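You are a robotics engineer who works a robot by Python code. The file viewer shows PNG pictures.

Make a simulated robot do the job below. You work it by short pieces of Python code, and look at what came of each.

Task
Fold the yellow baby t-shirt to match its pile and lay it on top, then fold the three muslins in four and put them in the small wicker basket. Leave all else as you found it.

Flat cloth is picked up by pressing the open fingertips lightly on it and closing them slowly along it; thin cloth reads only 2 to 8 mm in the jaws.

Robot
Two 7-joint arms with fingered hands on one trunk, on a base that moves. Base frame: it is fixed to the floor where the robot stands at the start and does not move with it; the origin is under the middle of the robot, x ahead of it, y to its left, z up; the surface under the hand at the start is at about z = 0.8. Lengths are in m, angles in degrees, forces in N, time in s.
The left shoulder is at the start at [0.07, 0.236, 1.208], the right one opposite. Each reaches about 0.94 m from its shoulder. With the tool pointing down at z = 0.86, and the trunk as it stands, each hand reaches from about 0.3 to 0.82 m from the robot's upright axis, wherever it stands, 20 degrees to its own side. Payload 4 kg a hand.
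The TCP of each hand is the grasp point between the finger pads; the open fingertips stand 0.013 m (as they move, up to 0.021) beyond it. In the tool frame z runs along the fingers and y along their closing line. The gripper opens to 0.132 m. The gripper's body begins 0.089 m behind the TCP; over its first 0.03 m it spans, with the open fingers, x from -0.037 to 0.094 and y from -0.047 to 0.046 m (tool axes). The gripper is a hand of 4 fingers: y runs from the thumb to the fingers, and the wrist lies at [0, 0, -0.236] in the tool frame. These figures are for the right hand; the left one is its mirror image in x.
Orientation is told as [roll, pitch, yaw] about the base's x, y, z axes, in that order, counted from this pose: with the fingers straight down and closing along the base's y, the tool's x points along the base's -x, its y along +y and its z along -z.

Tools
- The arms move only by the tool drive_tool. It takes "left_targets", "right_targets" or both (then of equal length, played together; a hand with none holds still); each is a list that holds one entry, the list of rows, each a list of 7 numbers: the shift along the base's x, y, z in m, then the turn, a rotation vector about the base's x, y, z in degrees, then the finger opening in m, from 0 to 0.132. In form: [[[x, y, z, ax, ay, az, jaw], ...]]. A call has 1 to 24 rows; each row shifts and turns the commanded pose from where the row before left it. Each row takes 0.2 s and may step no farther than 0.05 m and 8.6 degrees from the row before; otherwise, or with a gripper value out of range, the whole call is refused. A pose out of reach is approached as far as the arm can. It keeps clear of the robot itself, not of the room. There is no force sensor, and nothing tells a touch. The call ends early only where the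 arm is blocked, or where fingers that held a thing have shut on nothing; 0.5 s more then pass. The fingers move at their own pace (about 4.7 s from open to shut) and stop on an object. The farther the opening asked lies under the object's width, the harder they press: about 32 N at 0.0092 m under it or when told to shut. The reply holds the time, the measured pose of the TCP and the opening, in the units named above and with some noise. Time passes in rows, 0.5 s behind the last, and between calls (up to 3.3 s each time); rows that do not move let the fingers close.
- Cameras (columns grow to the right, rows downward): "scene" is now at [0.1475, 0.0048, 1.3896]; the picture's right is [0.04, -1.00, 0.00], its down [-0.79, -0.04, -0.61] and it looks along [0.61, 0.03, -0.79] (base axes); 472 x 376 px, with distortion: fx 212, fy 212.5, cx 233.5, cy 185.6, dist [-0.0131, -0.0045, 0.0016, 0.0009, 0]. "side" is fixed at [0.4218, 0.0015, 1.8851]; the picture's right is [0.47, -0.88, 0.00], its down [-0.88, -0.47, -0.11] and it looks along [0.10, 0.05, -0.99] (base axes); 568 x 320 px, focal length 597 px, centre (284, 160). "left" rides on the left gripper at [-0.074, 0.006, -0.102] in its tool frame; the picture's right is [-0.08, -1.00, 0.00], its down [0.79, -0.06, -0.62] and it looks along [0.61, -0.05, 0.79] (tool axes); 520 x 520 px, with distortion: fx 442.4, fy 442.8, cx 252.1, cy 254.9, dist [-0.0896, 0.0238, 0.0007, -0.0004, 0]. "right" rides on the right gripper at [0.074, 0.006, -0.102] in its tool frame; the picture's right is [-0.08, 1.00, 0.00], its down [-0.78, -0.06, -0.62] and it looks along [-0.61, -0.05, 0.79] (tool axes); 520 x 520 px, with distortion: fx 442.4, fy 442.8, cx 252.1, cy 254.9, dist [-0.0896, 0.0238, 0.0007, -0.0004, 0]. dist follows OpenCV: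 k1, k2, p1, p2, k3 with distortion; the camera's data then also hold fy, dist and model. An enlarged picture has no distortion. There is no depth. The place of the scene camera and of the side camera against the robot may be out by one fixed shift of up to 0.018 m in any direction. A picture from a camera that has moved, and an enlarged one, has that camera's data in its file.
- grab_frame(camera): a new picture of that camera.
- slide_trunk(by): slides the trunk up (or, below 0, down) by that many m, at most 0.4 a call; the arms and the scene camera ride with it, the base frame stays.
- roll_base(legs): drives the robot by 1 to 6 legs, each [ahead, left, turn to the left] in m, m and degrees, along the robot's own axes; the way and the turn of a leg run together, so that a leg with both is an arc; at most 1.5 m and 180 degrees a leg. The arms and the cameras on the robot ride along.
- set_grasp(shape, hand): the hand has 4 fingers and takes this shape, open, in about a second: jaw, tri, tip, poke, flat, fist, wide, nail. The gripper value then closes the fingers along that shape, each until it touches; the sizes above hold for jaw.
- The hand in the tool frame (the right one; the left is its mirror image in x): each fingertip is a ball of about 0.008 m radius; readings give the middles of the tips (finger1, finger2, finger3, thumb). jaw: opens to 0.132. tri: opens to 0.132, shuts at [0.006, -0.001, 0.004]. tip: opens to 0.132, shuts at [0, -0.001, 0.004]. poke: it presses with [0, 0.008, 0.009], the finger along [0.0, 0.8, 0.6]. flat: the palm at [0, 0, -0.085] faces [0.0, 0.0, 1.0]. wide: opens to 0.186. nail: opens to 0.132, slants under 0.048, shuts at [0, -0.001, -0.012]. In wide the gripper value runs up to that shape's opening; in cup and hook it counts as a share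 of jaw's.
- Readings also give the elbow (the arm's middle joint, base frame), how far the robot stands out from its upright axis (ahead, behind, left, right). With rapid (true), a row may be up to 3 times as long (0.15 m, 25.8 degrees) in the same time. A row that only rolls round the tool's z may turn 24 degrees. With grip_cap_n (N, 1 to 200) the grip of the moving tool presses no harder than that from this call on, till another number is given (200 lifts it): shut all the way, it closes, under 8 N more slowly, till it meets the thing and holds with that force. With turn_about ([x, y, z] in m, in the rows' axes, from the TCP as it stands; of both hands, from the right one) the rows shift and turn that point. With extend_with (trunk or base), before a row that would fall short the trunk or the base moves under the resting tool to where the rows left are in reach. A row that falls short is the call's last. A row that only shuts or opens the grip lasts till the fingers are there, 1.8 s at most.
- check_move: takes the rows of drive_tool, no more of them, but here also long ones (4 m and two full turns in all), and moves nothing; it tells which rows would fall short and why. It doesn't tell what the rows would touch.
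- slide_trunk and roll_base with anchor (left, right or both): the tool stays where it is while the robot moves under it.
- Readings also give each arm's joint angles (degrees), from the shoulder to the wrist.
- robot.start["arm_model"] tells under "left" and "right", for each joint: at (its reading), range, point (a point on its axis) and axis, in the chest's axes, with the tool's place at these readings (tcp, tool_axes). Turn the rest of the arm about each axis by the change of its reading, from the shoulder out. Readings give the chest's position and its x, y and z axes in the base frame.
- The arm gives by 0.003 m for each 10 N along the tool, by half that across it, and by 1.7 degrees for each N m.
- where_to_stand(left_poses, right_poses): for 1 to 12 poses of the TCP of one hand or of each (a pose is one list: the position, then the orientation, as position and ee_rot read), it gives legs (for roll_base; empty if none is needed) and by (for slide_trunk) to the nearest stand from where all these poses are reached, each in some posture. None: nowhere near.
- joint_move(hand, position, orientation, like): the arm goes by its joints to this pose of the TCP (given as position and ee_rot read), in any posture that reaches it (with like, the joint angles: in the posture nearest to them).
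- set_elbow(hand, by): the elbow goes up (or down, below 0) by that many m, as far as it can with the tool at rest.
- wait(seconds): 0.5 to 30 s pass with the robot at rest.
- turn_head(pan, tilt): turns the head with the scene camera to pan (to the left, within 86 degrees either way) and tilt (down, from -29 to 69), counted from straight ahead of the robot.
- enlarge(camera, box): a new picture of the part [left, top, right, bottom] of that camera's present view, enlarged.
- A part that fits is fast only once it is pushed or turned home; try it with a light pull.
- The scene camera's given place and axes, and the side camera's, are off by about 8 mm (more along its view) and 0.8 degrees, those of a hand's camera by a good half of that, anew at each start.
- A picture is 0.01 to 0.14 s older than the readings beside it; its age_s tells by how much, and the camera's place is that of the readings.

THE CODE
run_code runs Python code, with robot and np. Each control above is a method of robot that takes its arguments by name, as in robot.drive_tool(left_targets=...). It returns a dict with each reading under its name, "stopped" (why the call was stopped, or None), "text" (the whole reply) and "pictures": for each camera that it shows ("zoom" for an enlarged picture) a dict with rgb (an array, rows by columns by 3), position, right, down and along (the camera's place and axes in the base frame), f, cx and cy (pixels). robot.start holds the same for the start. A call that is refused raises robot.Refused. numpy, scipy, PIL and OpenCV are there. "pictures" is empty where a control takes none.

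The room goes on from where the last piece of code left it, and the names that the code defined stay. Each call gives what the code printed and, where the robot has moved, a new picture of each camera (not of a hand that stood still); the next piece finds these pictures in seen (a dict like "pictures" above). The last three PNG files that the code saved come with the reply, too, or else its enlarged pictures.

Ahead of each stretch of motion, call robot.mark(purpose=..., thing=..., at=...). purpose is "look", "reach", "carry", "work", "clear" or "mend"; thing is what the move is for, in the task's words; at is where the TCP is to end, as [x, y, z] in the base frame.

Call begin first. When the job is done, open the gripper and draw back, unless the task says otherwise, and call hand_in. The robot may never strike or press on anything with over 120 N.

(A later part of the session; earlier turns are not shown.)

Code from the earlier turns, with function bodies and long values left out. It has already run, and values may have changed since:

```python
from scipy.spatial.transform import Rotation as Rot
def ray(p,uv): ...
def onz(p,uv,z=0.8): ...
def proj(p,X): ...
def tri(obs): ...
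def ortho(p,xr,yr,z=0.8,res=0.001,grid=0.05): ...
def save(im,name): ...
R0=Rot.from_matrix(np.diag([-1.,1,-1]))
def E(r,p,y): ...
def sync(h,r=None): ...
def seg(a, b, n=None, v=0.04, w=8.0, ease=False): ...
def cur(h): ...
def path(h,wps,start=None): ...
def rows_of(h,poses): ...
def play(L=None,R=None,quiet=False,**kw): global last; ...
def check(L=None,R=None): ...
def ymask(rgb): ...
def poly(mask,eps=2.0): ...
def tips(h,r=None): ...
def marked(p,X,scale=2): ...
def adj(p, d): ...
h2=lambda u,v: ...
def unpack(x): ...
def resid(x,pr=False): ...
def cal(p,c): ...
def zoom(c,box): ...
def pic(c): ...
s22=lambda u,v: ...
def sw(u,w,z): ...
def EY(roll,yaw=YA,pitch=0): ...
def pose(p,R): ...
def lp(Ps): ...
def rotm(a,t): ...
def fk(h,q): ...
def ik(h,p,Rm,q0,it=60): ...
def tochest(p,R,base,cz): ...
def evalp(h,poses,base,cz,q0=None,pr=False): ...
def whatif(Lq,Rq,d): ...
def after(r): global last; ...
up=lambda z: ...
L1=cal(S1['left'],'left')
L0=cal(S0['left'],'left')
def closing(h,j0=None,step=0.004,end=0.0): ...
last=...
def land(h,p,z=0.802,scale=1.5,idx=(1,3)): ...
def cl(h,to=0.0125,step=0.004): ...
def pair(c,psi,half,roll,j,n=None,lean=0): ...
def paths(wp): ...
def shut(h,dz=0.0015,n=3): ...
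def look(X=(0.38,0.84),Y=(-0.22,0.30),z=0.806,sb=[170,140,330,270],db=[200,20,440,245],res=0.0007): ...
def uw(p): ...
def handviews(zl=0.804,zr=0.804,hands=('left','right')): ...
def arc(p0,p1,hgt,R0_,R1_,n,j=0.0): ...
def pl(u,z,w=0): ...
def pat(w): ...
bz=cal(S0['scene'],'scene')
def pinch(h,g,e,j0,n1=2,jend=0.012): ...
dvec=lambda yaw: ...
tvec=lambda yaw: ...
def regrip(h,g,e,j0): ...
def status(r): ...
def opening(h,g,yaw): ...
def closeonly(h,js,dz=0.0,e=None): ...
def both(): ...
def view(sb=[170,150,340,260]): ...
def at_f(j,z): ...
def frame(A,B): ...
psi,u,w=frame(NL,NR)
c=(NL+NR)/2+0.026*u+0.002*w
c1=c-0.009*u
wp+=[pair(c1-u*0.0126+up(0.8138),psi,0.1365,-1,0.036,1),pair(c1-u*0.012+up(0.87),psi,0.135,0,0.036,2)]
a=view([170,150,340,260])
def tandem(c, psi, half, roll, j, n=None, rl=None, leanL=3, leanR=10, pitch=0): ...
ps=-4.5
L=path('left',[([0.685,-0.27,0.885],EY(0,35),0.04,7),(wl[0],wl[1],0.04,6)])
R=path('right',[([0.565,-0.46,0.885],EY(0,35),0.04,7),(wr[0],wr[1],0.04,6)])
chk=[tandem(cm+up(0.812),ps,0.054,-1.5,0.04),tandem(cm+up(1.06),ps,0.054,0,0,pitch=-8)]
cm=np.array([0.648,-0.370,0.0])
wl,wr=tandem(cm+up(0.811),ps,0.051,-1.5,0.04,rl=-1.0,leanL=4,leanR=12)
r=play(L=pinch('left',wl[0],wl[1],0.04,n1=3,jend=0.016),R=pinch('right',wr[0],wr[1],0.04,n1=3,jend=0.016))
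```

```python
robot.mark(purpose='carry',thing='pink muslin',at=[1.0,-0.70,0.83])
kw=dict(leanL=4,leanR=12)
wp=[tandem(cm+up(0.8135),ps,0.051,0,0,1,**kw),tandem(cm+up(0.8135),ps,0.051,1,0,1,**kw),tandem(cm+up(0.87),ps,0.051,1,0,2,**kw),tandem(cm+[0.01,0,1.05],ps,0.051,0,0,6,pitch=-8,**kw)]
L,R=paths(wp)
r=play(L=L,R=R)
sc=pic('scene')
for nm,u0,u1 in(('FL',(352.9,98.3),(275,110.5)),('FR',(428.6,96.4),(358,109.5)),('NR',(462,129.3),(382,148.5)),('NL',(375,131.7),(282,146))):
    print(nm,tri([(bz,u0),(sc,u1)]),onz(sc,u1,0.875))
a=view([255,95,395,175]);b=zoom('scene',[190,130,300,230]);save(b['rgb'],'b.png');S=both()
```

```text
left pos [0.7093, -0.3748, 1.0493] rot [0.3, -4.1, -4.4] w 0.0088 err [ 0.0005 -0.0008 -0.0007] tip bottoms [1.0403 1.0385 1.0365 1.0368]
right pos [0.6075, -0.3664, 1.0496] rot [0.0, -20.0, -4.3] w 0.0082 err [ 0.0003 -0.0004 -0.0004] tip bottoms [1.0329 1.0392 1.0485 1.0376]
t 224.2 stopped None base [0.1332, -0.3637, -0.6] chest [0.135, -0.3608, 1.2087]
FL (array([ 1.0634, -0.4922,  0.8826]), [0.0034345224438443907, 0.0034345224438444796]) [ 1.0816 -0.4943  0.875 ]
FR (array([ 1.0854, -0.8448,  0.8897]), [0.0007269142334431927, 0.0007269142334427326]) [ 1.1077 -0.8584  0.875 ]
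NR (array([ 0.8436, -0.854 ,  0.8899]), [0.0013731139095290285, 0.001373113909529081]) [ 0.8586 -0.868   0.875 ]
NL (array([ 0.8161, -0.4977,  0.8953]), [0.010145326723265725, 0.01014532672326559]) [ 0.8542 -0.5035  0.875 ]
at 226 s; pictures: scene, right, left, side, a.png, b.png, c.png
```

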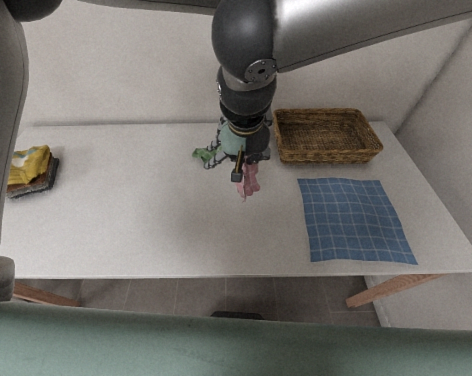

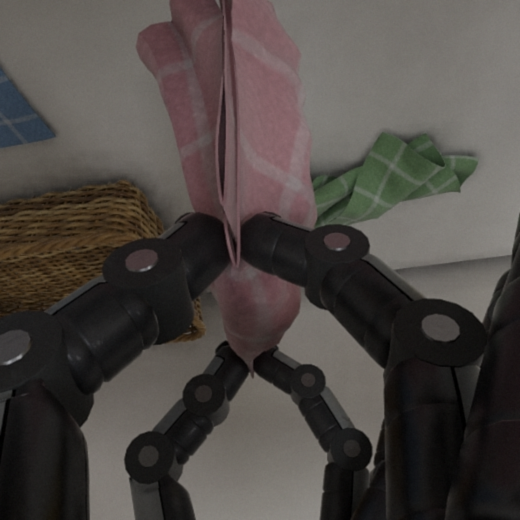

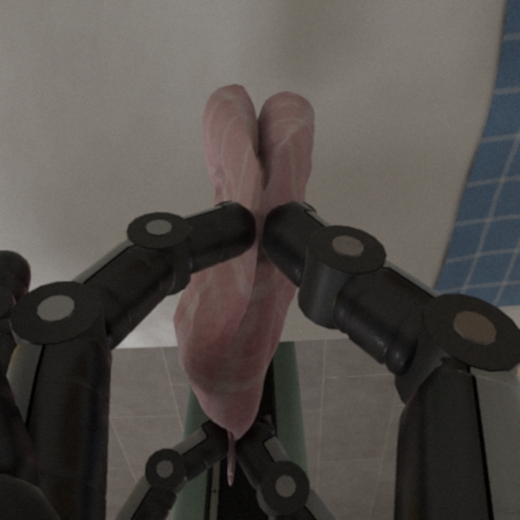

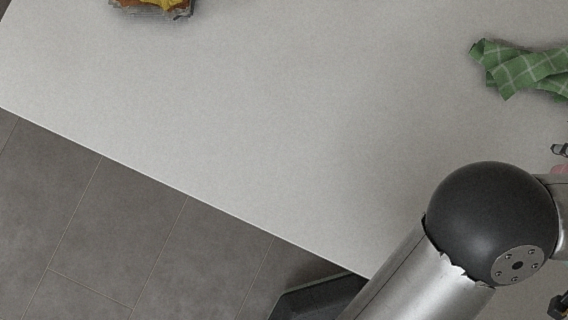

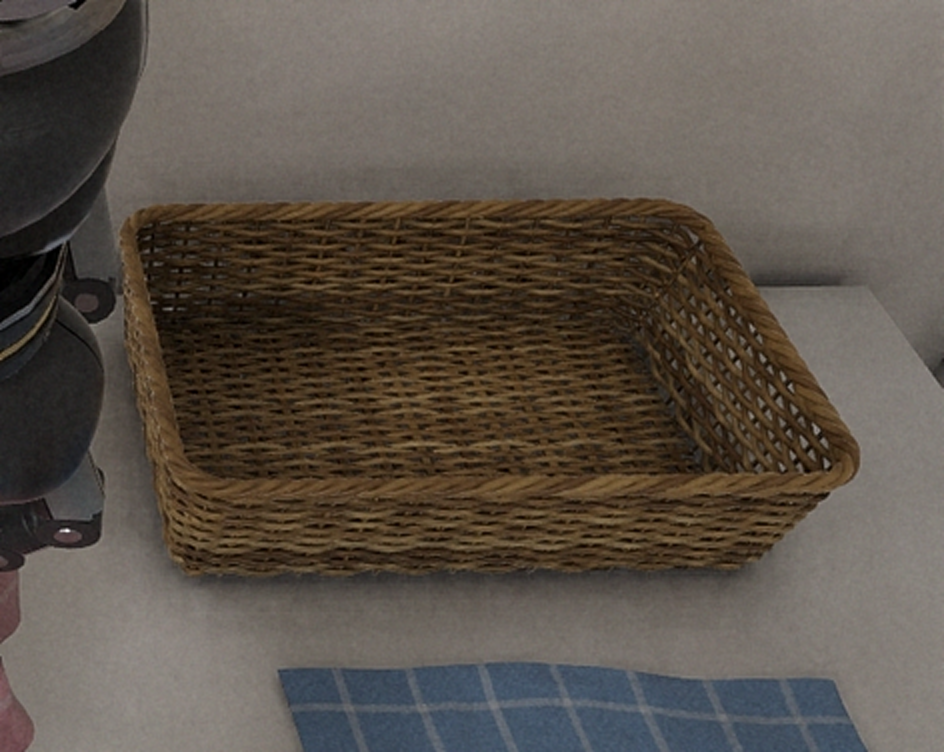

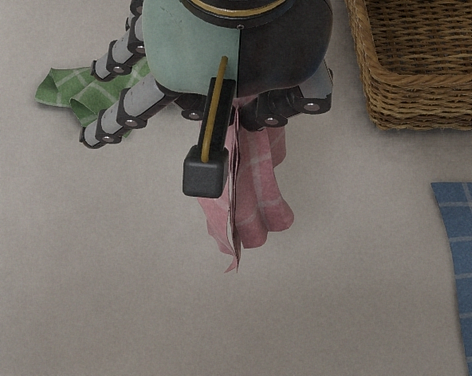

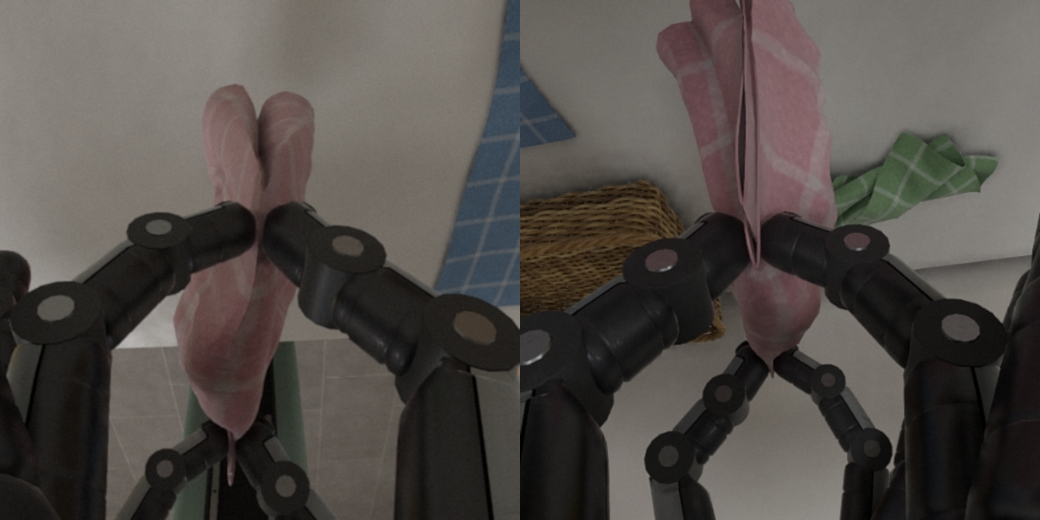

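```python
for nm,uv,z in(('rim FL',(135,215),.886),('rim FR',(700,208),.886),('rim NR',(852,475),.886),('rim NL',(180,485),.886),('bot NL',(180,574),.8),('bot NR',(748,568),.8),('floor FL',(158,315),.806),('floor FR',(625,315),.806),('floor R',(705,470),.806),('table far',(800,286),.8),('table FRc',(863,286),.8)):
    print(nm,onz(a,h2(*uv),z))
# wall: triangulate table's far edge gap / wall corner
print('right wall floor',[onz(sc,uv,0).round(3) for uv in((378,285),(390,325))])
BA=3.0
def bpose(y,z,roll,x=0.948,**k): return tandem([x-(y+0.68)*np.tan(np.radians(BA)),y,z],BA,0.051,roll,0,**k)
seq=[bpose(-0.58,1.05,0,leanL=2,leanR=12,pitch=-12),bpose(-0.58,0.96,0,leanL=2,leanR=12,pitch=-4),bpose(-0.72,0.835,10,leanL=2,leanR=12),bpose(-0.76,0.83,0,leanL=2,leanR=12)]
for base in[(0.33,-0.55,-20),(0.36,-0.58,-10),(0.36,-0.55,-20),(0.38,-0.6,0)]:
    print(base)
    evalp('left',[s[0][:2] for s in seq],base,1.208,pr=True);evalp('right',[s[1][:2] for s in seq],base,1.208,pr=True)
print(last['stands out'])
```

```text
rim FL [ 1.0668 -0.4923  0.886 ]
rim FR [ 1.0896 -0.8536  0.886 ]
rim NR [ 0.8405 -0.8555  0.886 ]
rim NL [ 0.8173 -0.4981  0.886 ]
bot NL [ 0.8349 -0.5148  0.8   ]
bot NR [ 0.8544 -0.8477  0.8   ]
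floor FL [ 1.0731 -0.5205  0.806 ]
floor FR [ 1.0866 -0.8391  0.806 ]
floor R [ 0.9317 -0.8444  0.806 ]
table far [ 1.1337 -0.9761  0.8   ]
table FRc [ 1.1355 -1.0202  0.8   ]
right wall floor [array([ 0.607, -1.225, -0.   ]), array([ 0.397, -1.219,  0.   ])]
(0.33, -0.55, -20)
left [ 0.994 -0.577  1.05 ] err 0.000 [ 126.   23. -125.   84.  -73.   25. -101.] elbow [ 0.77 -0.34  1.39]
left [ 0.994 -0.577  0.96 ] err 0.000 [ 114.   23. -123.   77.  -72.   25. -105.] elbow [ 0.8  -0.35  1.33]
left [ 1.001 -0.717  0.835] err 0.270 [  96.  -19. -146.   30.  -47.   68.  -89.] elbow [ 0.73 -0.58  1.22]
left [ 1.003 -0.757  0.83 ] err 0.145 [  92.  -17. -146.   25.  -45.   61.  -90.] elbow [ 0.74 -0.57  1.19]
right [ 0.892 -0.583  1.05 ] err 0.000 [ 123.   -7. -106.   88.  -64.   11.   76.] elbow [ 0.61 -0.82  1.39]
right [ 0.892 -0.583  0.96 ] err 0.000 [ 112.  -11. -108.   79.  -66.   10.   70.] elbow [ 0.64 -0.81  1.32]
right [ 0.899 -0.723  0.835] err 0.000 [  90.   12. -104.   79.  -61.    1.   46.] elbow [ 0.62 -0.95  1.2 ]
right [ 0.901 -0.763  0.83 ] err 0.000 [  93.   10. -108.   78.  -65.   -2.   46.] elbow [ 0.63 -0.94  1.22]
(0.36, -0.58, -10)
left [ 0.994 -0.577  1.05 ] err 0.000 [ 126.   15. -122.   84.  -70.   27. -101.] elbow [ 0.76 -0.35  1.4 ]
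left [ 0.994 -0.577  0.96 ] err 0.000 [ 114.   13. -122.   76.  -70.   27. -105.] elbow [ 0.79 -0.36  1.33]
left [ 1.001 -0.717  0.835] err 0.243 [  97.  -22. -146.   30.  -39.   69.  -84.] elbow [ 0.75 -0.56  1.22]
left [ 1.003 -0.757  0.83 ] err 0.125 [  93.  -22. -146.   26.  -41.   61.  -87.] elbow [ 0.75 -0.56  1.2 ]
right [ 0.892 -0.583  1.05 ] err 0.000 [ 128.    0. -108.  101.  -64.   10.   89.] elbow [ 0.66 -0.85  1.41]
right [ 0.892 -0.583  0.96 ] err 0.000 [ 116.   -2. -111.   95.  -65.    8.   84.] elbow [ 0.7  -0.84  1.35]
right [ 0.899 -0.723  0.835] err 0.000 [  91.   27. -104.   98.  -62.   -6.   58.] elbow [ 0.68 -1.01  1.21]
right [ 0.901 -0.763  0.83 ] err 0.000 [  95.   23. -110.   97.  -65.   -8.   60.] elbow [ 0.69 -0.99  1.23]
(0.36, -0.55, -20)
left [ 0.994 -0.577  1.05 ] err 0.000 [ 128.   25. -124.   92.  -72.   24.  -95.] elbow [ 0.79 -0.33  1.4 ]
left [ 0.994 -0.577  0.96 ] err 0.000 [ 116.   25. -122.   85.  -71.   23.  -99.] elbow [ 0.83 -0.34  1.34]
left [ 1.001 -0.717  0.835] err 0.112 [  94.  -19. -146.   30.  -63.   57. -101.] elbow [ 0.76 -0.58  1.2 ]
left [ 1.003 -0.757  0.83 ] err 0.000 [  92.  -14. -140.   30.  -62.   46. -103.] elbow [ 0.78 -0.56  1.2 ]
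right [ 0.892 -0.583  1.05 ] err 0.000 [ 126.   -5. -105.   95.  -63.   10.   81.] elbow [ 0.63 -0.83  1.4 ]
right [ 0.892 -0.583  0.96 ] err 0.000 [ 114.   -9. -108.   88.  -65.    9.   76.] elbow [ 0.66 -0.82  1.34]
right [ 0.899 -0.723  0.835] err 0.000 [  90.   16. -104.   88.  -61.   -2.   50.] elbow [ 0.64 -0.97  1.2 ]
right [ 0.901 -0.763  0.83 ] err 0.000 [  94.   13. -109.   87.  -65.   -5.   51.] elbow [ 0.65 -0.96  1.22]
(0.38, -0.6, 0)
left [ 0.994 -0.577  1.05 ] err 0.000 [ 125.    5. -120.   79.  -68.   29. -103.] elbow [ 0.74 -0.36  1.4 ]
left [ 0.994 -0.577  0.96 ] err 0.000 [ 113.    2. -121.   71.  -68.   30. -108.] elbow [ 0.77 -0.38  1.33]
left [ 1.001 -0.717  0.835] err 0.262 [  97.  -22. -146.   26.  -26.   72.  -75.] elbow [ 0.76 -0.51  1.22]
left [ 1.003 -0.757  0.83 ] err 0.182 [  93.  -22. -146.   25.  -29.   65.  -79.] elbow [ 0.76 -0.51  1.2 ]
right [ 0.892 -0.583  1.05 ] err 0.000 [ 131.    8. -111.  112.  -65.    9.  100.] elbow [ 0.71 -0.85  1.43]
right [ 0.892 -0.583  0.96 ] err 0.000 [ 118.    7. -113.  106.  -65.    6.   96.] elbow [ 0.76 -0.85  1.36]
right [ 0.899 -0.723  0.835] err 0.000 [  91.   40. -104.  111.  -63.  -12.   67.] elbow [ 0.73 -1.03  1.2 ]
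right [ 0.901 -0.763  0.83 ] err 0.000 [  96.   36. -112.  110.  -67.  -13.   70.] elbow [ 0.74 -1.02  1.23]
[0.67, 0.29, 0.3, 0.34]
at 226 s; pictures: none, as the robot has not moved
```

```python
print(tri([(L0,(344,400)),(L1,(281,486))]),tri([(L0,(403,401)),(L1,(327,490))]))
print([onz(L0,uv,z).round(3) for uv in((283,252),(388,256)) for z in(0.25,0.3,0.35)])
seq=[bpose(-0.575,1.05,0,leanL=2,leanR=12,pitch=-10),bpose(-0.565,0.96,0,leanL=2,leanR=12,pitch=-4),bpose(-0.70,0.835,10,leanL=2,leanR=12,pitch=-2),bpose(-0.745,0.83,0,leanL=2,leanR=12,pitch=-2)]
for base in[(0.39,-0.60,-12),(0.38,-0.60,-18)]:
    print(base)
    evalp('left',[s[0][:2] for s in seq],base,1.208,pr=True);evalp('right',[s[1][:2] for s in seq],base,1.208,pr=True)
print(robot.where_to_stand(left_poses=[pose(*s[0][:2]) for s in seq],right_poses=[pose(*s[1][:2]) for s in seq]))
```

```text
(array([-0.0603,  0.0433,  0.6442]), [0.00012687004553106604, 0.00012687004553099985]) (array([-0.0474, -0.0425,  0.6514]), [0.0002636274588174708, 0.0002636274588176142])
[array([-0.094,  0.109,  0.25 ]), array([-0.055,  0.117,  0.3  ]), array([-0.016,  0.124,  0.35 ]), array([-0.086, -0.129,  0.25 ]), array([-0.048, -0.106,  0.3  ]), array([-0.01 , -0.083,  0.35 ])]
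(0.39, -0.6, -12)
left [ 0.993 -0.572  1.05 ] err 0.000 [ 129.   23. -122.   94.  -71.   26.  -97.] elbow [ 0.79 -0.33  1.4 ]
left [ 0.993 -0.562  0.96 ] err 0.000 [ 117.   25. -121.   91.  -70.   22. -101.] elbow [ 0.82 -0.33  1.34]
left [ 1.    -0.697  0.835] err 0.000 [  96.  -11. -128.   47.  -74.   28. -107.] elbow [ 0.81 -0.54  1.23]
left [ 1.002 -0.742  0.83 ] err 0.000 [  94.   -7. -119.   49.  -70.   22. -106.] elbow [ 0.82 -0.52  1.22]
right [ 0.892 -0.578  1.05 ] err 0.000 [ 129.   -5. -106.  101.  -64.   13.   93.] elbow [ 0.68 -0.84  1.42]
right [ 0.891 -0.568  0.96 ] err 0.000 [ 117.   -9. -109.   95.  -65.    9.   90.] elbow [ 0.72 -0.83  1.35]
right [ 0.898 -0.703  0.835] err 0.000 [  91.   21. -105.  103.  -61.  -11.   66.] elbow [ 0.71 -1.01  1.21]
right [ 0.9   -0.748  0.83 ] err 0.000 [  96.   18. -111.  103.  -65.  -12.   68.] elbow [ 0.72 -0.99  1.23]
(0.38, -0.6, -18)
left [ 0.993 -0.572  1.05 ] err 0.000 [ 130.   31. -124.   98.  -73.   24.  -97.] elbow [ 0.8  -0.33  1.4 ]
left [ 0.993 -0.562  0.96 ] err 0.000 [ 118.   33. -122.   95.  -72.   20. -100.] elbow [ 0.83 -0.32  1.34]
left [ 1.    -0.697  0.835] err 0.000 [  98.   -0. -126.   56.  -74.   24. -103.] elbow [ 0.84 -0.53  1.24]
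left [ 1.002 -0.742  0.83 ] err 0.000 [  95.    3. -118.   57.  -69.   19. -103.] elbow [ 0.84 -0.51  1.23]
right [ 0.892 -0.578  1.05 ] err 0.000 [ 128.  -11. -104.   93.  -64.   14.   87.] elbow [ 0.65 -0.84  1.41]
right [ 0.891 -0.568  0.96 ] err 0.000 [ 115.  -15. -107.   86.  -66.   10.   83.] elbow [ 0.69 -0.82  1.34]
right [ 0.898 -0.703  0.835] err 0.000 [  90.   12. -104.   95.  -61.   -8.   61.] elbow [ 0.68 -0.99  1.2 ]
right [ 0.9   -0.748  0.83 ] err 0.000 [  95.   10. -110.   94.  -64.   -9.   63.] elbow [ 0.69 -0.98  1.23]
{'stopped': None, 'text': 'legs: [[0.3, -0.225, 0.0], [0.0, 0.0, -15.0]]\nby: 0.0', 'legs': [[0.3, -0.225, 0.0], [0.0, 0.0, -15.0]], 'by': 0.0, 'pictures': {}}
at 226 s; pictures: scene, side
```

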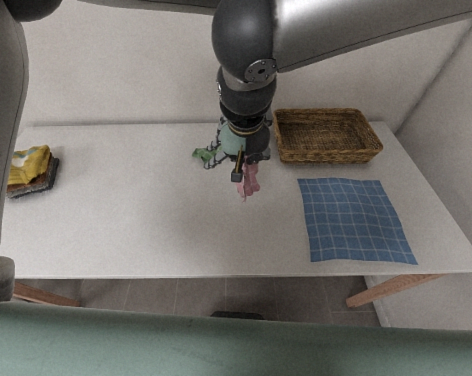

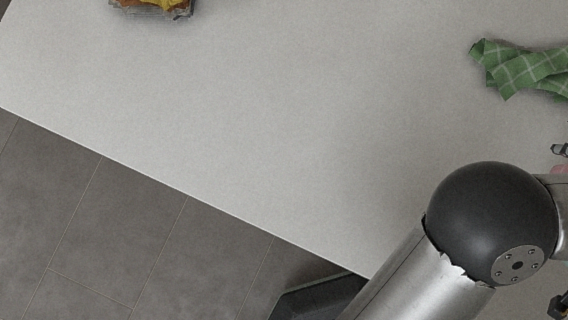

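```python
def base_now(): 
    c=last['chest position'];ax=np.array(last['chest axes'])[0];hd=np.degrees(np.arctan2(ax[1],ax[0]))
    return np.array([c[0]-0.003*np.cos(np.radians(hd)),c[1]-0.001,hd])
def leg_to(x,y,hd):
    b=base_now();th=hd-b[2];d=Rot.from_euler('z',-b[2]-th/2,degrees=True).apply([x-b[0],y-b[1],0])
    k=1 if abs(th)<1e-3 else np.radians(th)/2/np.sin(np.radians(th)/2)
    return [float(d[0]*k),float(d[1]*k),float(th)]
def pre(w,B):
    b=base_now();Rb=Rot.from_euler('z',b[2]-B[2],degrees=True)
    return (Rb.apply(w[0]-np.array([B[0],B[1],0]))+np.array([b[0],b[1],0]),Rb*w[1],w[2],w[3])
BB=(0.375,-0.60,-15.0)
wl,wr=bpose(-0.575,1.075,0,n=7,leanL=3,leanR=12,pitch=-10)
L,R=paths([(pre(wl,BB),pre(wr,BB))])
r=check(L=L,R=R);print(base_now(),leg_to(*BB))
if 'every row' in r['text']:
    play(L=L,R=R)
    after(robot.roll_base(legs=[leg_to(*BB)]));print(base_now(),last['stands out'],last['right_elbow'])
    S=both()
```

```text
every row is in reach
left fingertips at the last pose, as now bent (base frame): [[0.722, -0.097, 1.073], [0.722, -0.171, 1.071], [0.679, -0.111, 1.067], [0.727, -0.188, 1.072]]
right fingertips at the last pose, as now bent (base frame): [[0.58, -0.133, 1.065], [0.625, -0.202, 1.071], [0.621, -0.12, 1.082], [0.631, -0.22, 1.072]]
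[ 0.132  -0.3618 -0.2578] [0.27322477345208523, -0.20439511339589098, -14.742170732529287]
left pos [0.7239, -0.1775, 1.0738] rot [0.2, -7.1, 18.0] w 0.0088 err [ 0.0009  0.0002 -0.0012] tip bottoms [1.0659 1.063  1.0597 1.0613]
right pos [0.627, -0.2089, 1.0744] rot [0.1, -22.1, 17.6] w 0.0082 err [ 0.0011 -0.0001 -0.0006] tip bottoms [1.0584 1.064  1.0747 1.0613]
t 227.8 stopped None base [0.1333, -0.3638, -0.6] chest [0.1355, -0.3601, 1.2084]
left pos [0.988, -0.5638, 1.0737] rot [0.1, -7.1, 3.9] w 0.0088 err [0. 0. 0.] tip bottoms [1.0656 1.0629 1.0595 1.0612]
right pos [0.8866, -0.5706, 1.0742] rot [0.1, -22.1, 3.6] w 0.0082 err [0. 0. 0.] tip bottoms [1.0576 1.0638 1.0752 1.0611]
t 230.9 stopped None base [0.3713, -0.5956, -14.3] chest [0.3733, -0.5984, 1.2085]
[  0.3704  -0.5994 -14.3058] [0.67, 0.29, 0.44, 0.3] [0.6498, -0.8349, 1.4281]
at 232 s; pictures: scene, right, left, side, c.png
```

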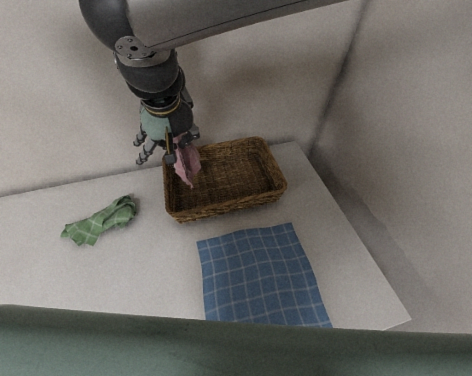

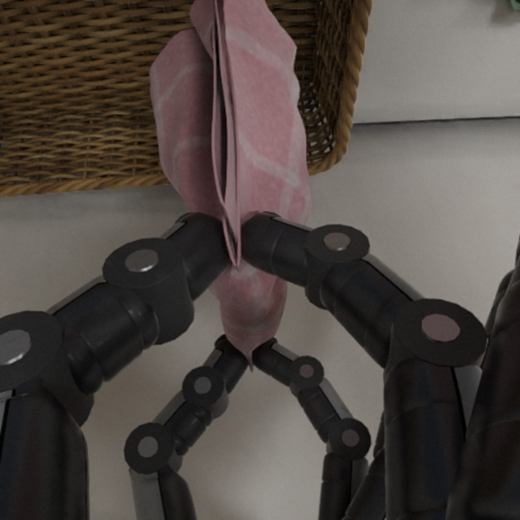

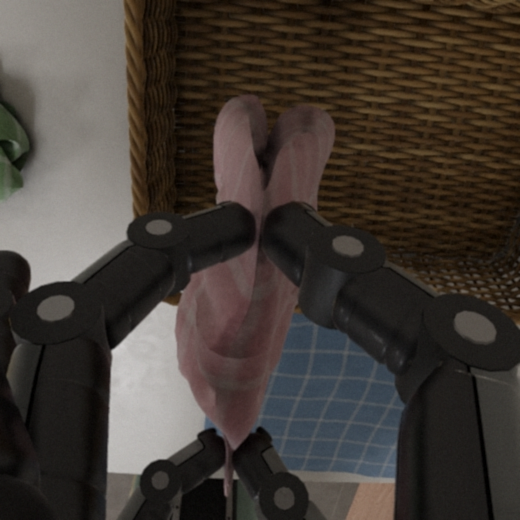

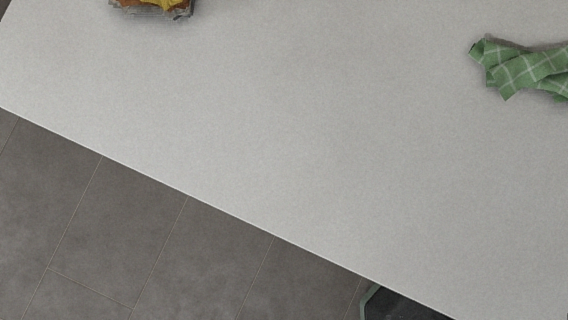

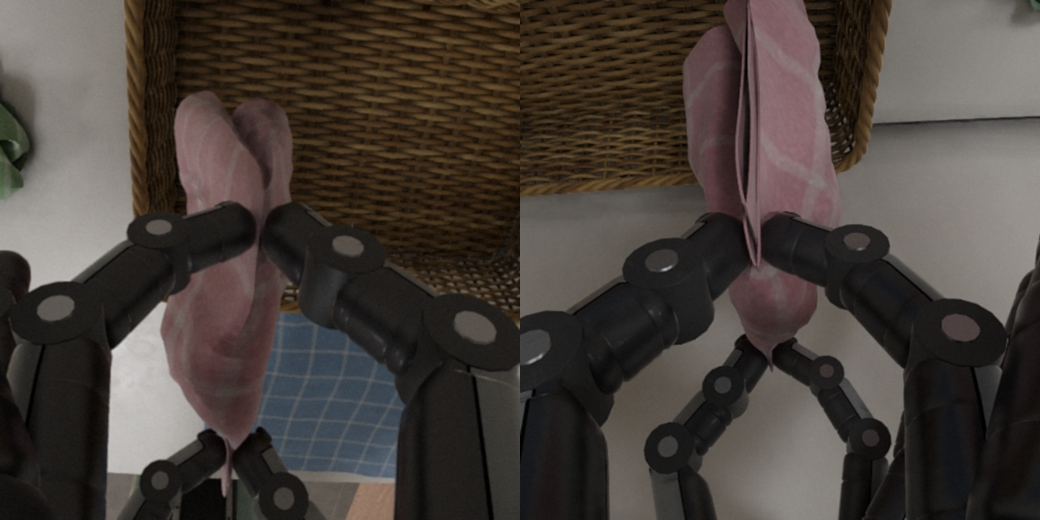

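```python
kb=dict(leanL=3,leanR=12)
wp=[bpose(-0.552,0.975,0,n=4,pitch=-5,**kb),bpose(-0.556,0.950,1,n=2,pitch=-4,**kb),bpose(-0.60,0.928,4,n=2,pitch=-3,**kb),bpose(-0.655,0.885,9,n=3,pitch=-3,**kb),bpose(-0.69,0.838,14,n=3,pitch=-3,**kb)]
L,R=paths(wp)
w2=bpose(-0.745,0.83,0,pitch=-3,**kb)
r=check(L=L+[w2[0][:3]],R=R+[w2[1][:3]])
if 'every row' in r['text']:
    r=play(L=L,R=R);print(r['stands out'],r['right_elbow']);a=view([150,120,300,235])
```

```text
every row is in reach
left fingertips at the last pose, as now bent (base frame): [[1.021, -0.664, 0.826], [1.002, -0.736, 0.827], [0.975, -0.667, 0.826], [1.003, -0.754, 0.828]]
right fingertips at the last pose, as now bent (base frame): [[0.873, -0.663, 0.824], [0.9, -0.741, 0.827], [0.918, -0.66, 0.836], [0.901, -0.759, 0.828]]
left pos [0.9998, -0.6889, 0.8378] rot [14.1, -0.2, 2.7] w 0.0088 err [ 0.0003 -0.0016 -0.0002] tip bottoms [0.8459 0.8286 0.8452 0.8228]
right pos [0.8961, -0.6935, 0.838] rot [14.5, -14.6, -0.6] w 0.0082 err [-0.0015 -0.0008  0.    ] tip bottoms [0.8453 0.8293 0.8572 0.822 ]
t 237.4 stopped None base [0.3712, -0.5955, -14.3] chest [0.3733, -0.5996, 1.208]
[0.74, 0.29, 0.3, 0.36] [0.692, -0.9769, 1.283]
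at 237 s; pictures: scene, right, left, side, a.png
```

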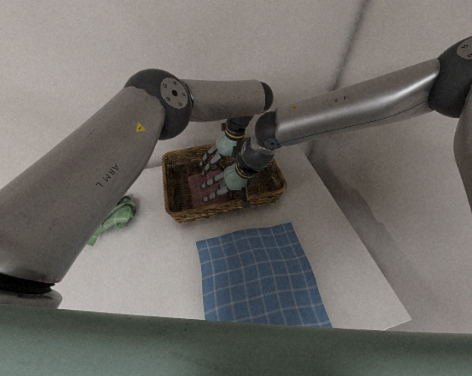

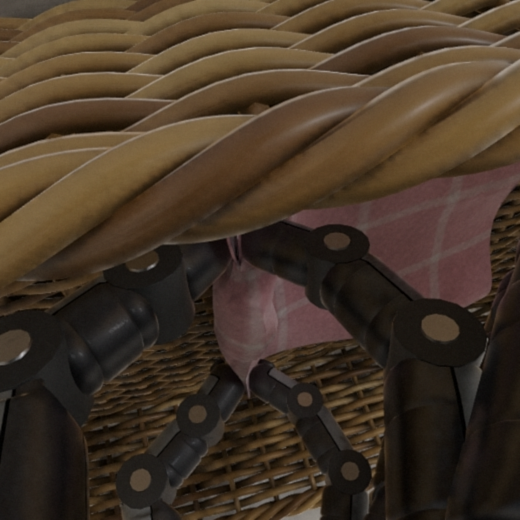

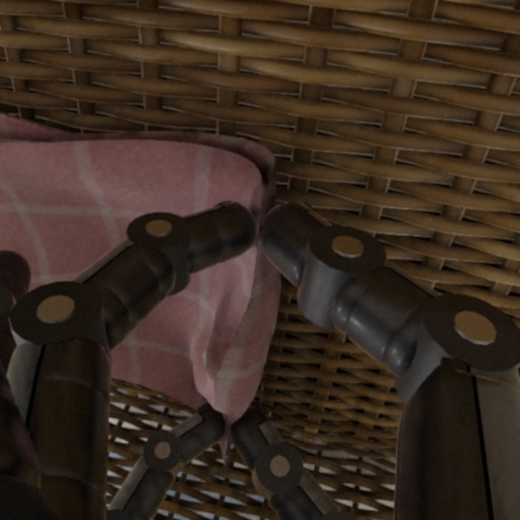

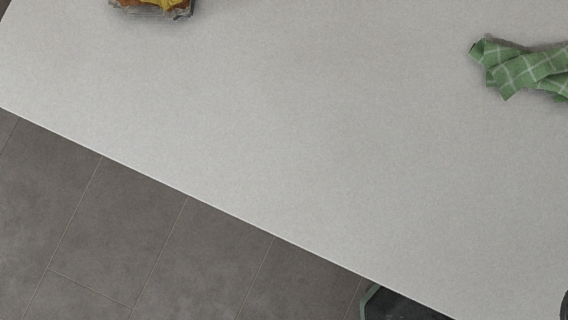

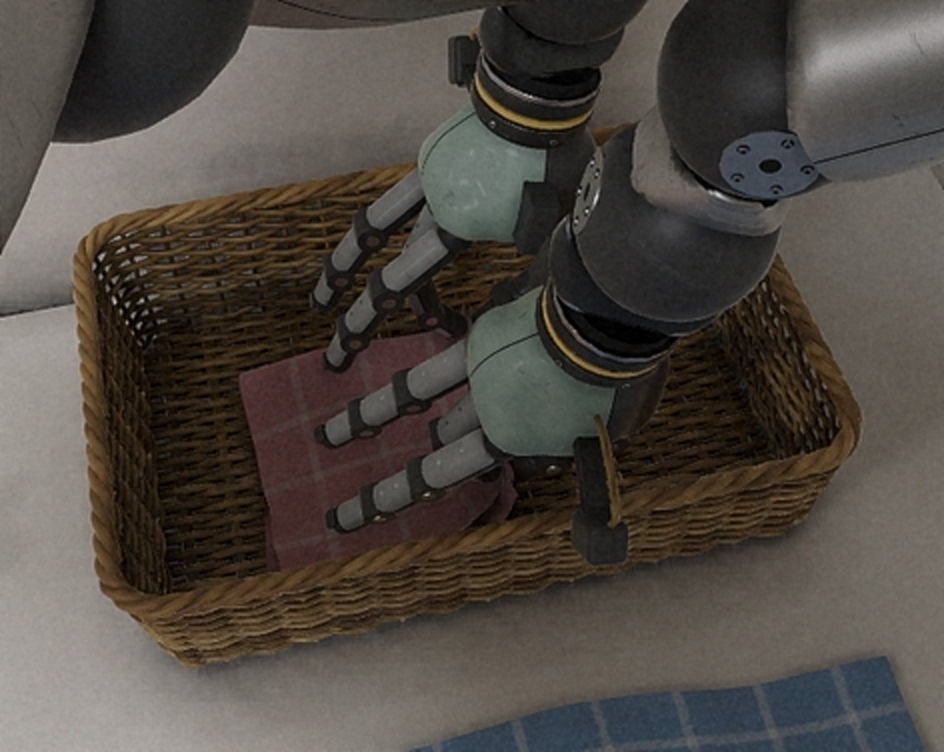

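```python
kb2=dict(leanL=3,leanR=10,pitch=-3)
def bp(y,z,roll,j,n,**k):
    a,b=bpose(y,z,roll,n=n,**k);return (a[0],a[1],j,n),(b[0],b[1],j,n)
wp=[bp(-0.694,0.833,14,0,1,**kb2),bp(-0.707,0.832,3,0.028,4,**kb2),bp(-0.748,0.829,0,0.028,4,**kb2),bp(-0.745,0.885,-3,0.028,2,**kb2),bp(-0.72,0.96,-6,0.028,2,x=0.935,leanL=3,leanR=12,pitch=-8)]
L,R=paths(wp)
r=check(L=L,R=R)
if 'every row' in r['text']:
    robot.mark(purpose='clear',thing='pink muslin',at=list(map(float,L[-1][0])))
    r=play(L=L,R=R);a=view([150,120,300,235]);S=both()
```

```text
every row is in reach
left fingertips at the last pose, as now bent (base frame): [[1.007, -0.64, 0.95], [0.988, -0.712, 0.956], [0.961, -0.643, 0.946], [0.989, -0.729, 0.959]]
right fingertips at the last pose, as now bent (base frame): [[0.859, -0.639, 0.943], [0.886, -0.717, 0.956], [0.902, -0.635, 0.959], [0.887, -0.734, 0.959]]
left pos [0.9882, -0.7179, 0.9596] rot [-6.0, -5.0, 3.5] w 0.0279 err [ 0.0002 -0.0006 -0.0004] tip bottoms [0.9549 0.9436 0.9511 0.9491]
right pos [0.8857, -0.7228, 0.9597] rot [-6.3, -19.9, 5.1] w 0.0292 err [-0.0005 -0.0001 -0.0003] tip bottoms [0.9441 0.945  0.9596 0.9495]
t 241.1 stopped None base [0.3712, -0.5955, -14.3] chest [0.3736, -0.5993, 1.2086]
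at 241 s; pictures: scene, right, left, side, a.png, c.png
```

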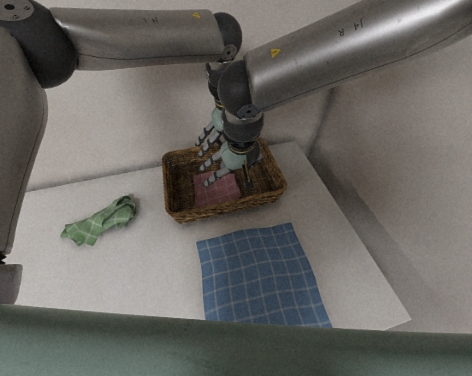

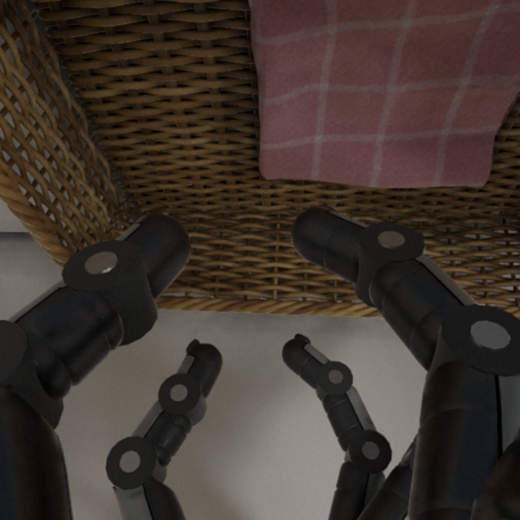

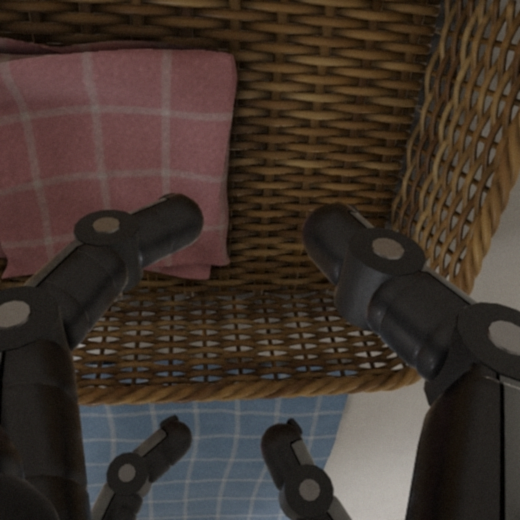

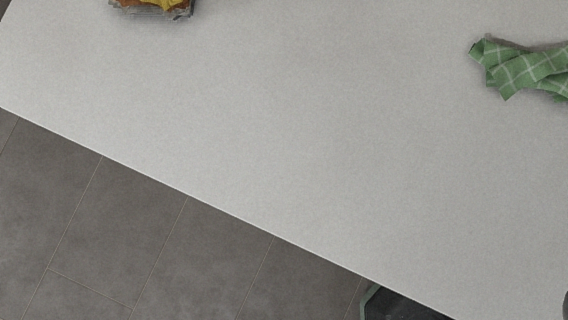

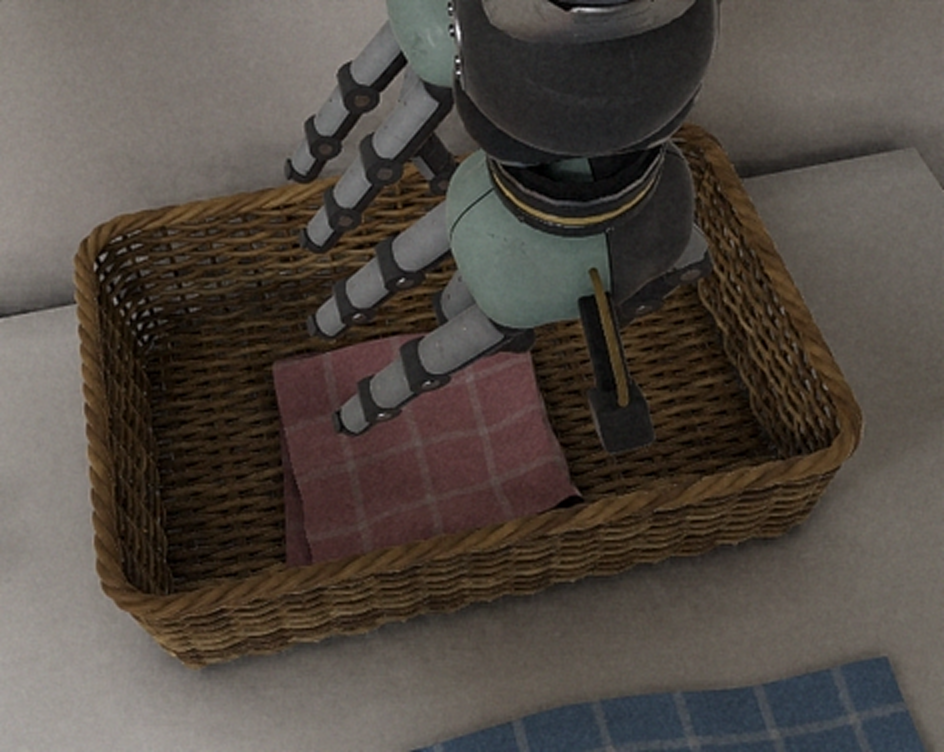

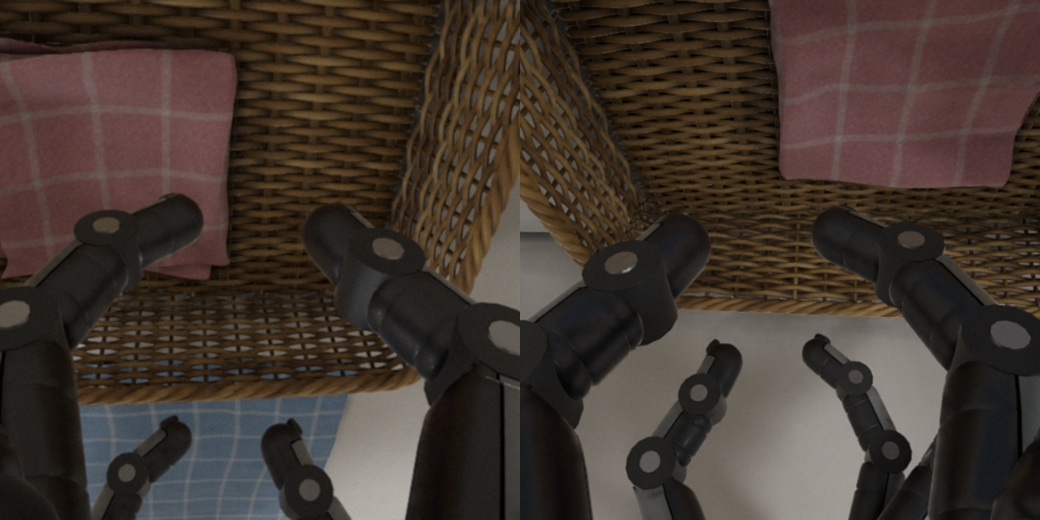

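```python
sc2=pic('scene')
def vplane(p,uvs):
    return np.array(p['position'])[:2],np.mean([ray(p,uv)[1][:2]/np.linalg.norm(ray(p,uv)[1][:2]) for uv in uvs],0)
o1,d1=vplane(sc,[(465,33),(400,128)]);o2,d2=vplane(sc2,[(325,112),(312,150)])
t=np.linalg.solve(np.stack([d1,-d2],1),o2-o1);print('room corner',o1+t[0]*d1)
z_=zoom('scene',[185,210,345,335]);save(ortho(z_,(0.42,0.82),(-0.92,-0.5),z=0.801,res=0.0006),'b.png')
print([onz(sc,uv,0.801).round(3) for uv in((310,262),(418,264),(380,180),(298,179))])
seq=[pair((0.50,-0.715,0.811),2,0.134,-1,0),pair((0.54,-0.62,1.105),2,0.134,-10,0),pair((0.71,-0.61,0.935),2,0.134,-4,0),pair((0.58,-0.61,0.813),2,0.134,0,0),tandem((0.63,-0.61,0.811),2,0.051,-1,0,leanR=12)]
for base in[(0.14,-0.55,-15),(0.14,-0.52,-12),(0.15,-0.55,-8)]:
    print(base)
    evalp('left',[s[0][:2] for s in seq],base,1.208,q0=[104,50,-120,125,-66,5,-10],pr=True);evalp('right',[s[1][:2] for s in seq],base,1.208,q0=[104,50,-120,125,-66,5,-10],pr=True)
```

```text
room corner [ 1.1737 -1.1458]
[array([ 0.46 , -0.559,  0.801]), array([ 0.466, -0.862,  0.801]), array([ 0.771, -0.867,  0.801]), array([ 0.761, -0.566,  0.801])]
(0.14, -0.55, -15)
left [ 0.495 -0.581  0.811] err 0.000 [  98.   17. -117.  126.  -66.   -8.   33.] elbow [ 0.61 -0.36  1.24]
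left [ 0.535 -0.486  1.105] err 0.000 [ 148.   39. -108.  139.  -73.   35.   25.] elbow [ 0.47 -0.19  1.45]
left [ 0.705 -0.476  0.935] err 0.000 [ 116.   38. -120.  108.  -71.   12.   -6.] elbow [ 0.57 -0.22  1.32]
left [ 0.575 -0.476  0.813] err 0.000 [  97.   41. -116.  124.  -69.   -7.    8.] elbow [ 0.59 -0.21  1.23]
left [ 0.681 -0.608  0.811] err 0.000 [  95.   18. -115.   88.  -67.    9.  -93.] elbow [ 0.61 -0.35  1.23]
right [ 0.505 -0.849  0.811] err 0.000 [  96.   42. -115.  120.  -69.   -7.  -31.] elbow [ 0.36 -1.07  1.23]
right [ 0.545 -0.754  1.105] err 0.000 [ 140.   29. -110.  122.  -68.   30.  -13.] elbow [ 0.31 -0.99  1.45]
right [ 0.715 -0.744  0.935] err 0.000 [ 110.    8. -117.   78.  -68.   21.  -37.] elbow [ 0.46 -0.9   1.32]
right [ 0.585 -0.744  0.813] err 0.000 [  97.   19. -115.  102.  -66.    2.  -25.] elbow [ 0.45 -0.96  1.24]
right [ 0.579 -0.612  0.811] err 0.000 [  96.    1. -114.  105.  -66.  -12.   86.] elbow [ 0.48 -0.86  1.24]
(0.14, -0.52, -12)
left [ 0.495 -0.581  0.811] err 0.000 [  99.    9. -116.  119.  -65.   -5.   32.] elbow [ 0.6  -0.35  1.25]
left [ 0.535 -0.486  1.105] err 0.000 [ 145.   30. -107.  134.  -70.   34.   27.] elbow [ 0.47 -0.2   1.46]
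left [ 0.705 -0.476  0.935] err 0.000 [ 115.   29. -119.  103.  -69.   14.   -5.] elbow [ 0.57 -0.22  1.33]
left [ 0.575 -0.476  0.813] err 0.000 [  97.   31. -116.  119.  -68.   -5.   10.] elbow [ 0.59 -0.22  1.24]
left [ 0.681 -0.608  0.811] err 0.000 [  95.    9. -115.   79.  -66.   12.  -95.] elbow [ 0.6  -0.35  1.23]
right [ 0.505 -0.849  0.811] err 0.000 [  96.   51. -115.  121.  -70.   -8.  -36.] elbow [ 0.34 -1.06  1.22]
right [ 0.545 -0.754  1.105] err 0.000 [ 142.   36. -113.  125.  -71.   30.  -17.] elbow [ 0.3  -0.98  1.44]
right [ 0.715 -0.744  0.935] err 0.000 [ 111.   16. -118.   83.  -68.   19.  -38.] elbow [ 0.46 -0.9   1.32]
right [ 0.585 -0.744  0.813] err 0.000 [  97.   27. -115.  106.  -67.    0.  -27.] elbow [ 0.44 -0.96  1.24]
right [ 0.579 -0.612  0.811] err 0.000 [  97.    9. -115.  110.  -66.  -14.   85.] elbow [ 0.49 -0.86  1.24]
(0.15, -0.55, -8)
left [ 0.495 -0.581  0.811] err 0.000 [  99.    8. -116.  122.  -65.   -6.   30.] elbow [ 0.59 -0.35  1.25]
left [ 0.535 -0.486  1.105] err 0.000 [ 145.   32. -105.  135.  -70.   34.   24.] elbow [ 0.45 -0.2   1.46]
left [ 0.705 -0.476  0.935] err 0.000 [ 115.   28. -118.  103.  -69.   14.   -7.] elbow [ 0.56 -0.23  1.33]
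left [ 0.575 -0.476  0.813] err 0.000 [  97.   31. -116.  120.  -68.   -5.    7.] elbow [ 0.58 -0.22  1.24]
left [ 0.681 -0.608  0.811] err 0.000 [  95.    8. -115.   82.  -66.   12.  -96.] elbow [ 0.59 -0.35  1.23]
right [ 0.505 -0.849  0.811] err 0.000 [  95.   53. -115.  127.  -71.  -10.  -29.] elbow [ 0.37 -1.08  1.22]
right [ 0.545 -0.754  1.105] err 0.000 [ 144.   38. -111.  130.  -71.   31.   -9.] elbow [ 0.34 -1.01  1.44]
right [ 0.715 -0.744  0.935] err 0.000 [ 112.   20. -118.   90.  -68.   17.  -31.] elbow [ 0.48 -0.93  1.32]
right [ 0.585 -0.744  0.813] err 0.000 [  97.   29. -115.  111.  -67.   -1.  -20.] elbow [ 0.47 -0.98  1.24]
right [ 0.579 -0.612  0.811] err 0.000 [  98.    8. -116.  113.  -66.  -14.   93.] elbow [ 0.52 -0.86  1.24]
at 241 s; pictures: b.png
```

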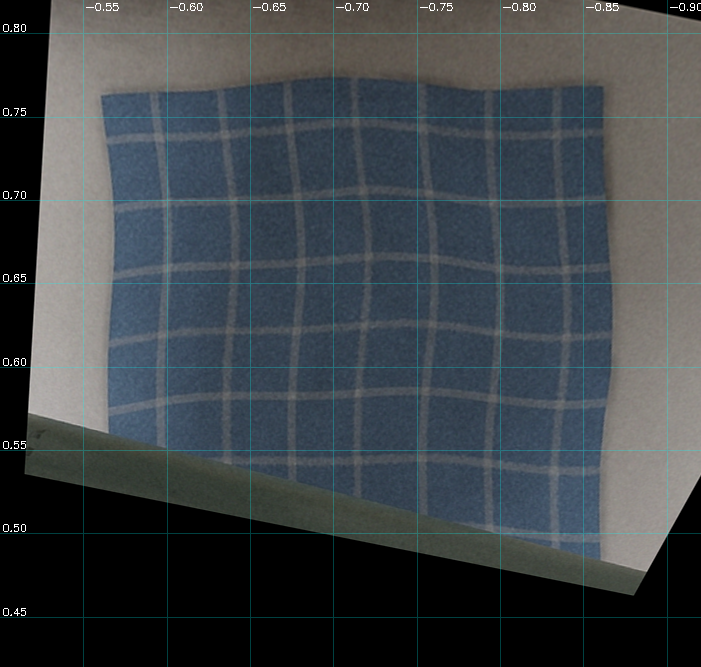

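```python
B2=(0.14,-0.49,-12.0)
gL=np.array([0.494,-0.579,0.8105]);gR=np.array([0.499,-0.842,0.8103]);eL=EY(-1.2,94);eR=EY(-1.8,89)
evalp('right',[(gR,eR)],B2,1.208,q0=[104,50,-120,125,-66,5,-10],pr=True)
robot.mark(purpose='reach',thing='blue muslin',at=list(map(float,gR)))
after(robot.roll_base(legs=[leg_to(*B2)]));print(base_now())
L=path('left',[([0.66,-0.53,0.93],EY(0,50),0.042,6),(gL+[0.02,0,0.07],eL,0.042,6),(gL+up(0.03),eL,0.042,2)])
R=path('right',[([0.60,-0.74,0.93],EY(0,48),0.042,6),(gR+[0.02,0.01,0.07],eR,0.042,6),(gR+up(0.03),eR,0.042,2)])
r=check(L=L,R=R)
if 'every row' in r['text']:
    r=play(L=L,R=R);print(r['stands out'],r['right_elbow']);S=handviews(0.801,0.801)
```

```text
right [ 0.499 -0.842  0.81 ] err 0.000 [  95.   56. -114.  121.  -71.   -9.  -37.] elbow [ 0.31 -1.05  1.22]
left pos [0.7661, -0.5829, 0.9612] rot [-6.1, -5.1, 5.9] w 0.0279 err [0. 0. 0.] tip bottoms [0.9564 0.9452 0.9524 0.9507]
right pos [0.664, -0.5922, 0.9612] rot [-6.3, -20.0, 7.5] w 0.0292 err [0. 0. 0.] tip bottoms [0.9455 0.9465 0.9611 0.951 ]
t 243.3 stopped None base [0.145, -0.4882, -12.0] chest [0.1471, -0.4899, 1.2087]
[  0.1442  -0.4909 -11.8819]
every row is in reach
left fingertips at the last pose, as now bent (base frame): [[0.392, -0.564, 0.85], [0.473, -0.581, 0.834], [0.394, -0.61, 0.85], [0.519, -0.578, 0.838]]
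right fingertips at the last pose, as now bent (base frame): [[0.397, -0.863, 0.848], [0.478, -0.842, 0.834], [0.398, -0.817, 0.848], [0.524, -0.843, 0.837]]
left pos [0.4951, -0.5805, 0.8403] rot [-1.1, 0.2, 94.0] w 0.0405 err [ 0.0011 -0.0015 -0.0002] tip bottoms [0.8424 0.8252 0.8427 0.8271]
right pos [0.5002, -0.8423, 0.8391] rot [-1.6, -0.4, 89.2] w 0.0425 err [ 0.0012 -0.0003 -0.0012] tip bottoms [0.8396 0.825  0.8397 0.8263]
t 247.2 stopped None base [0.145, -0.4882, -12.0] chest [0.1471, -0.4923, 1.2078]
[0.49, 0.29, 0.31, 0.58] [0.321, -1.0409, 1.265]
at 247 s; pictures: scene, right, left, side, c.png
```

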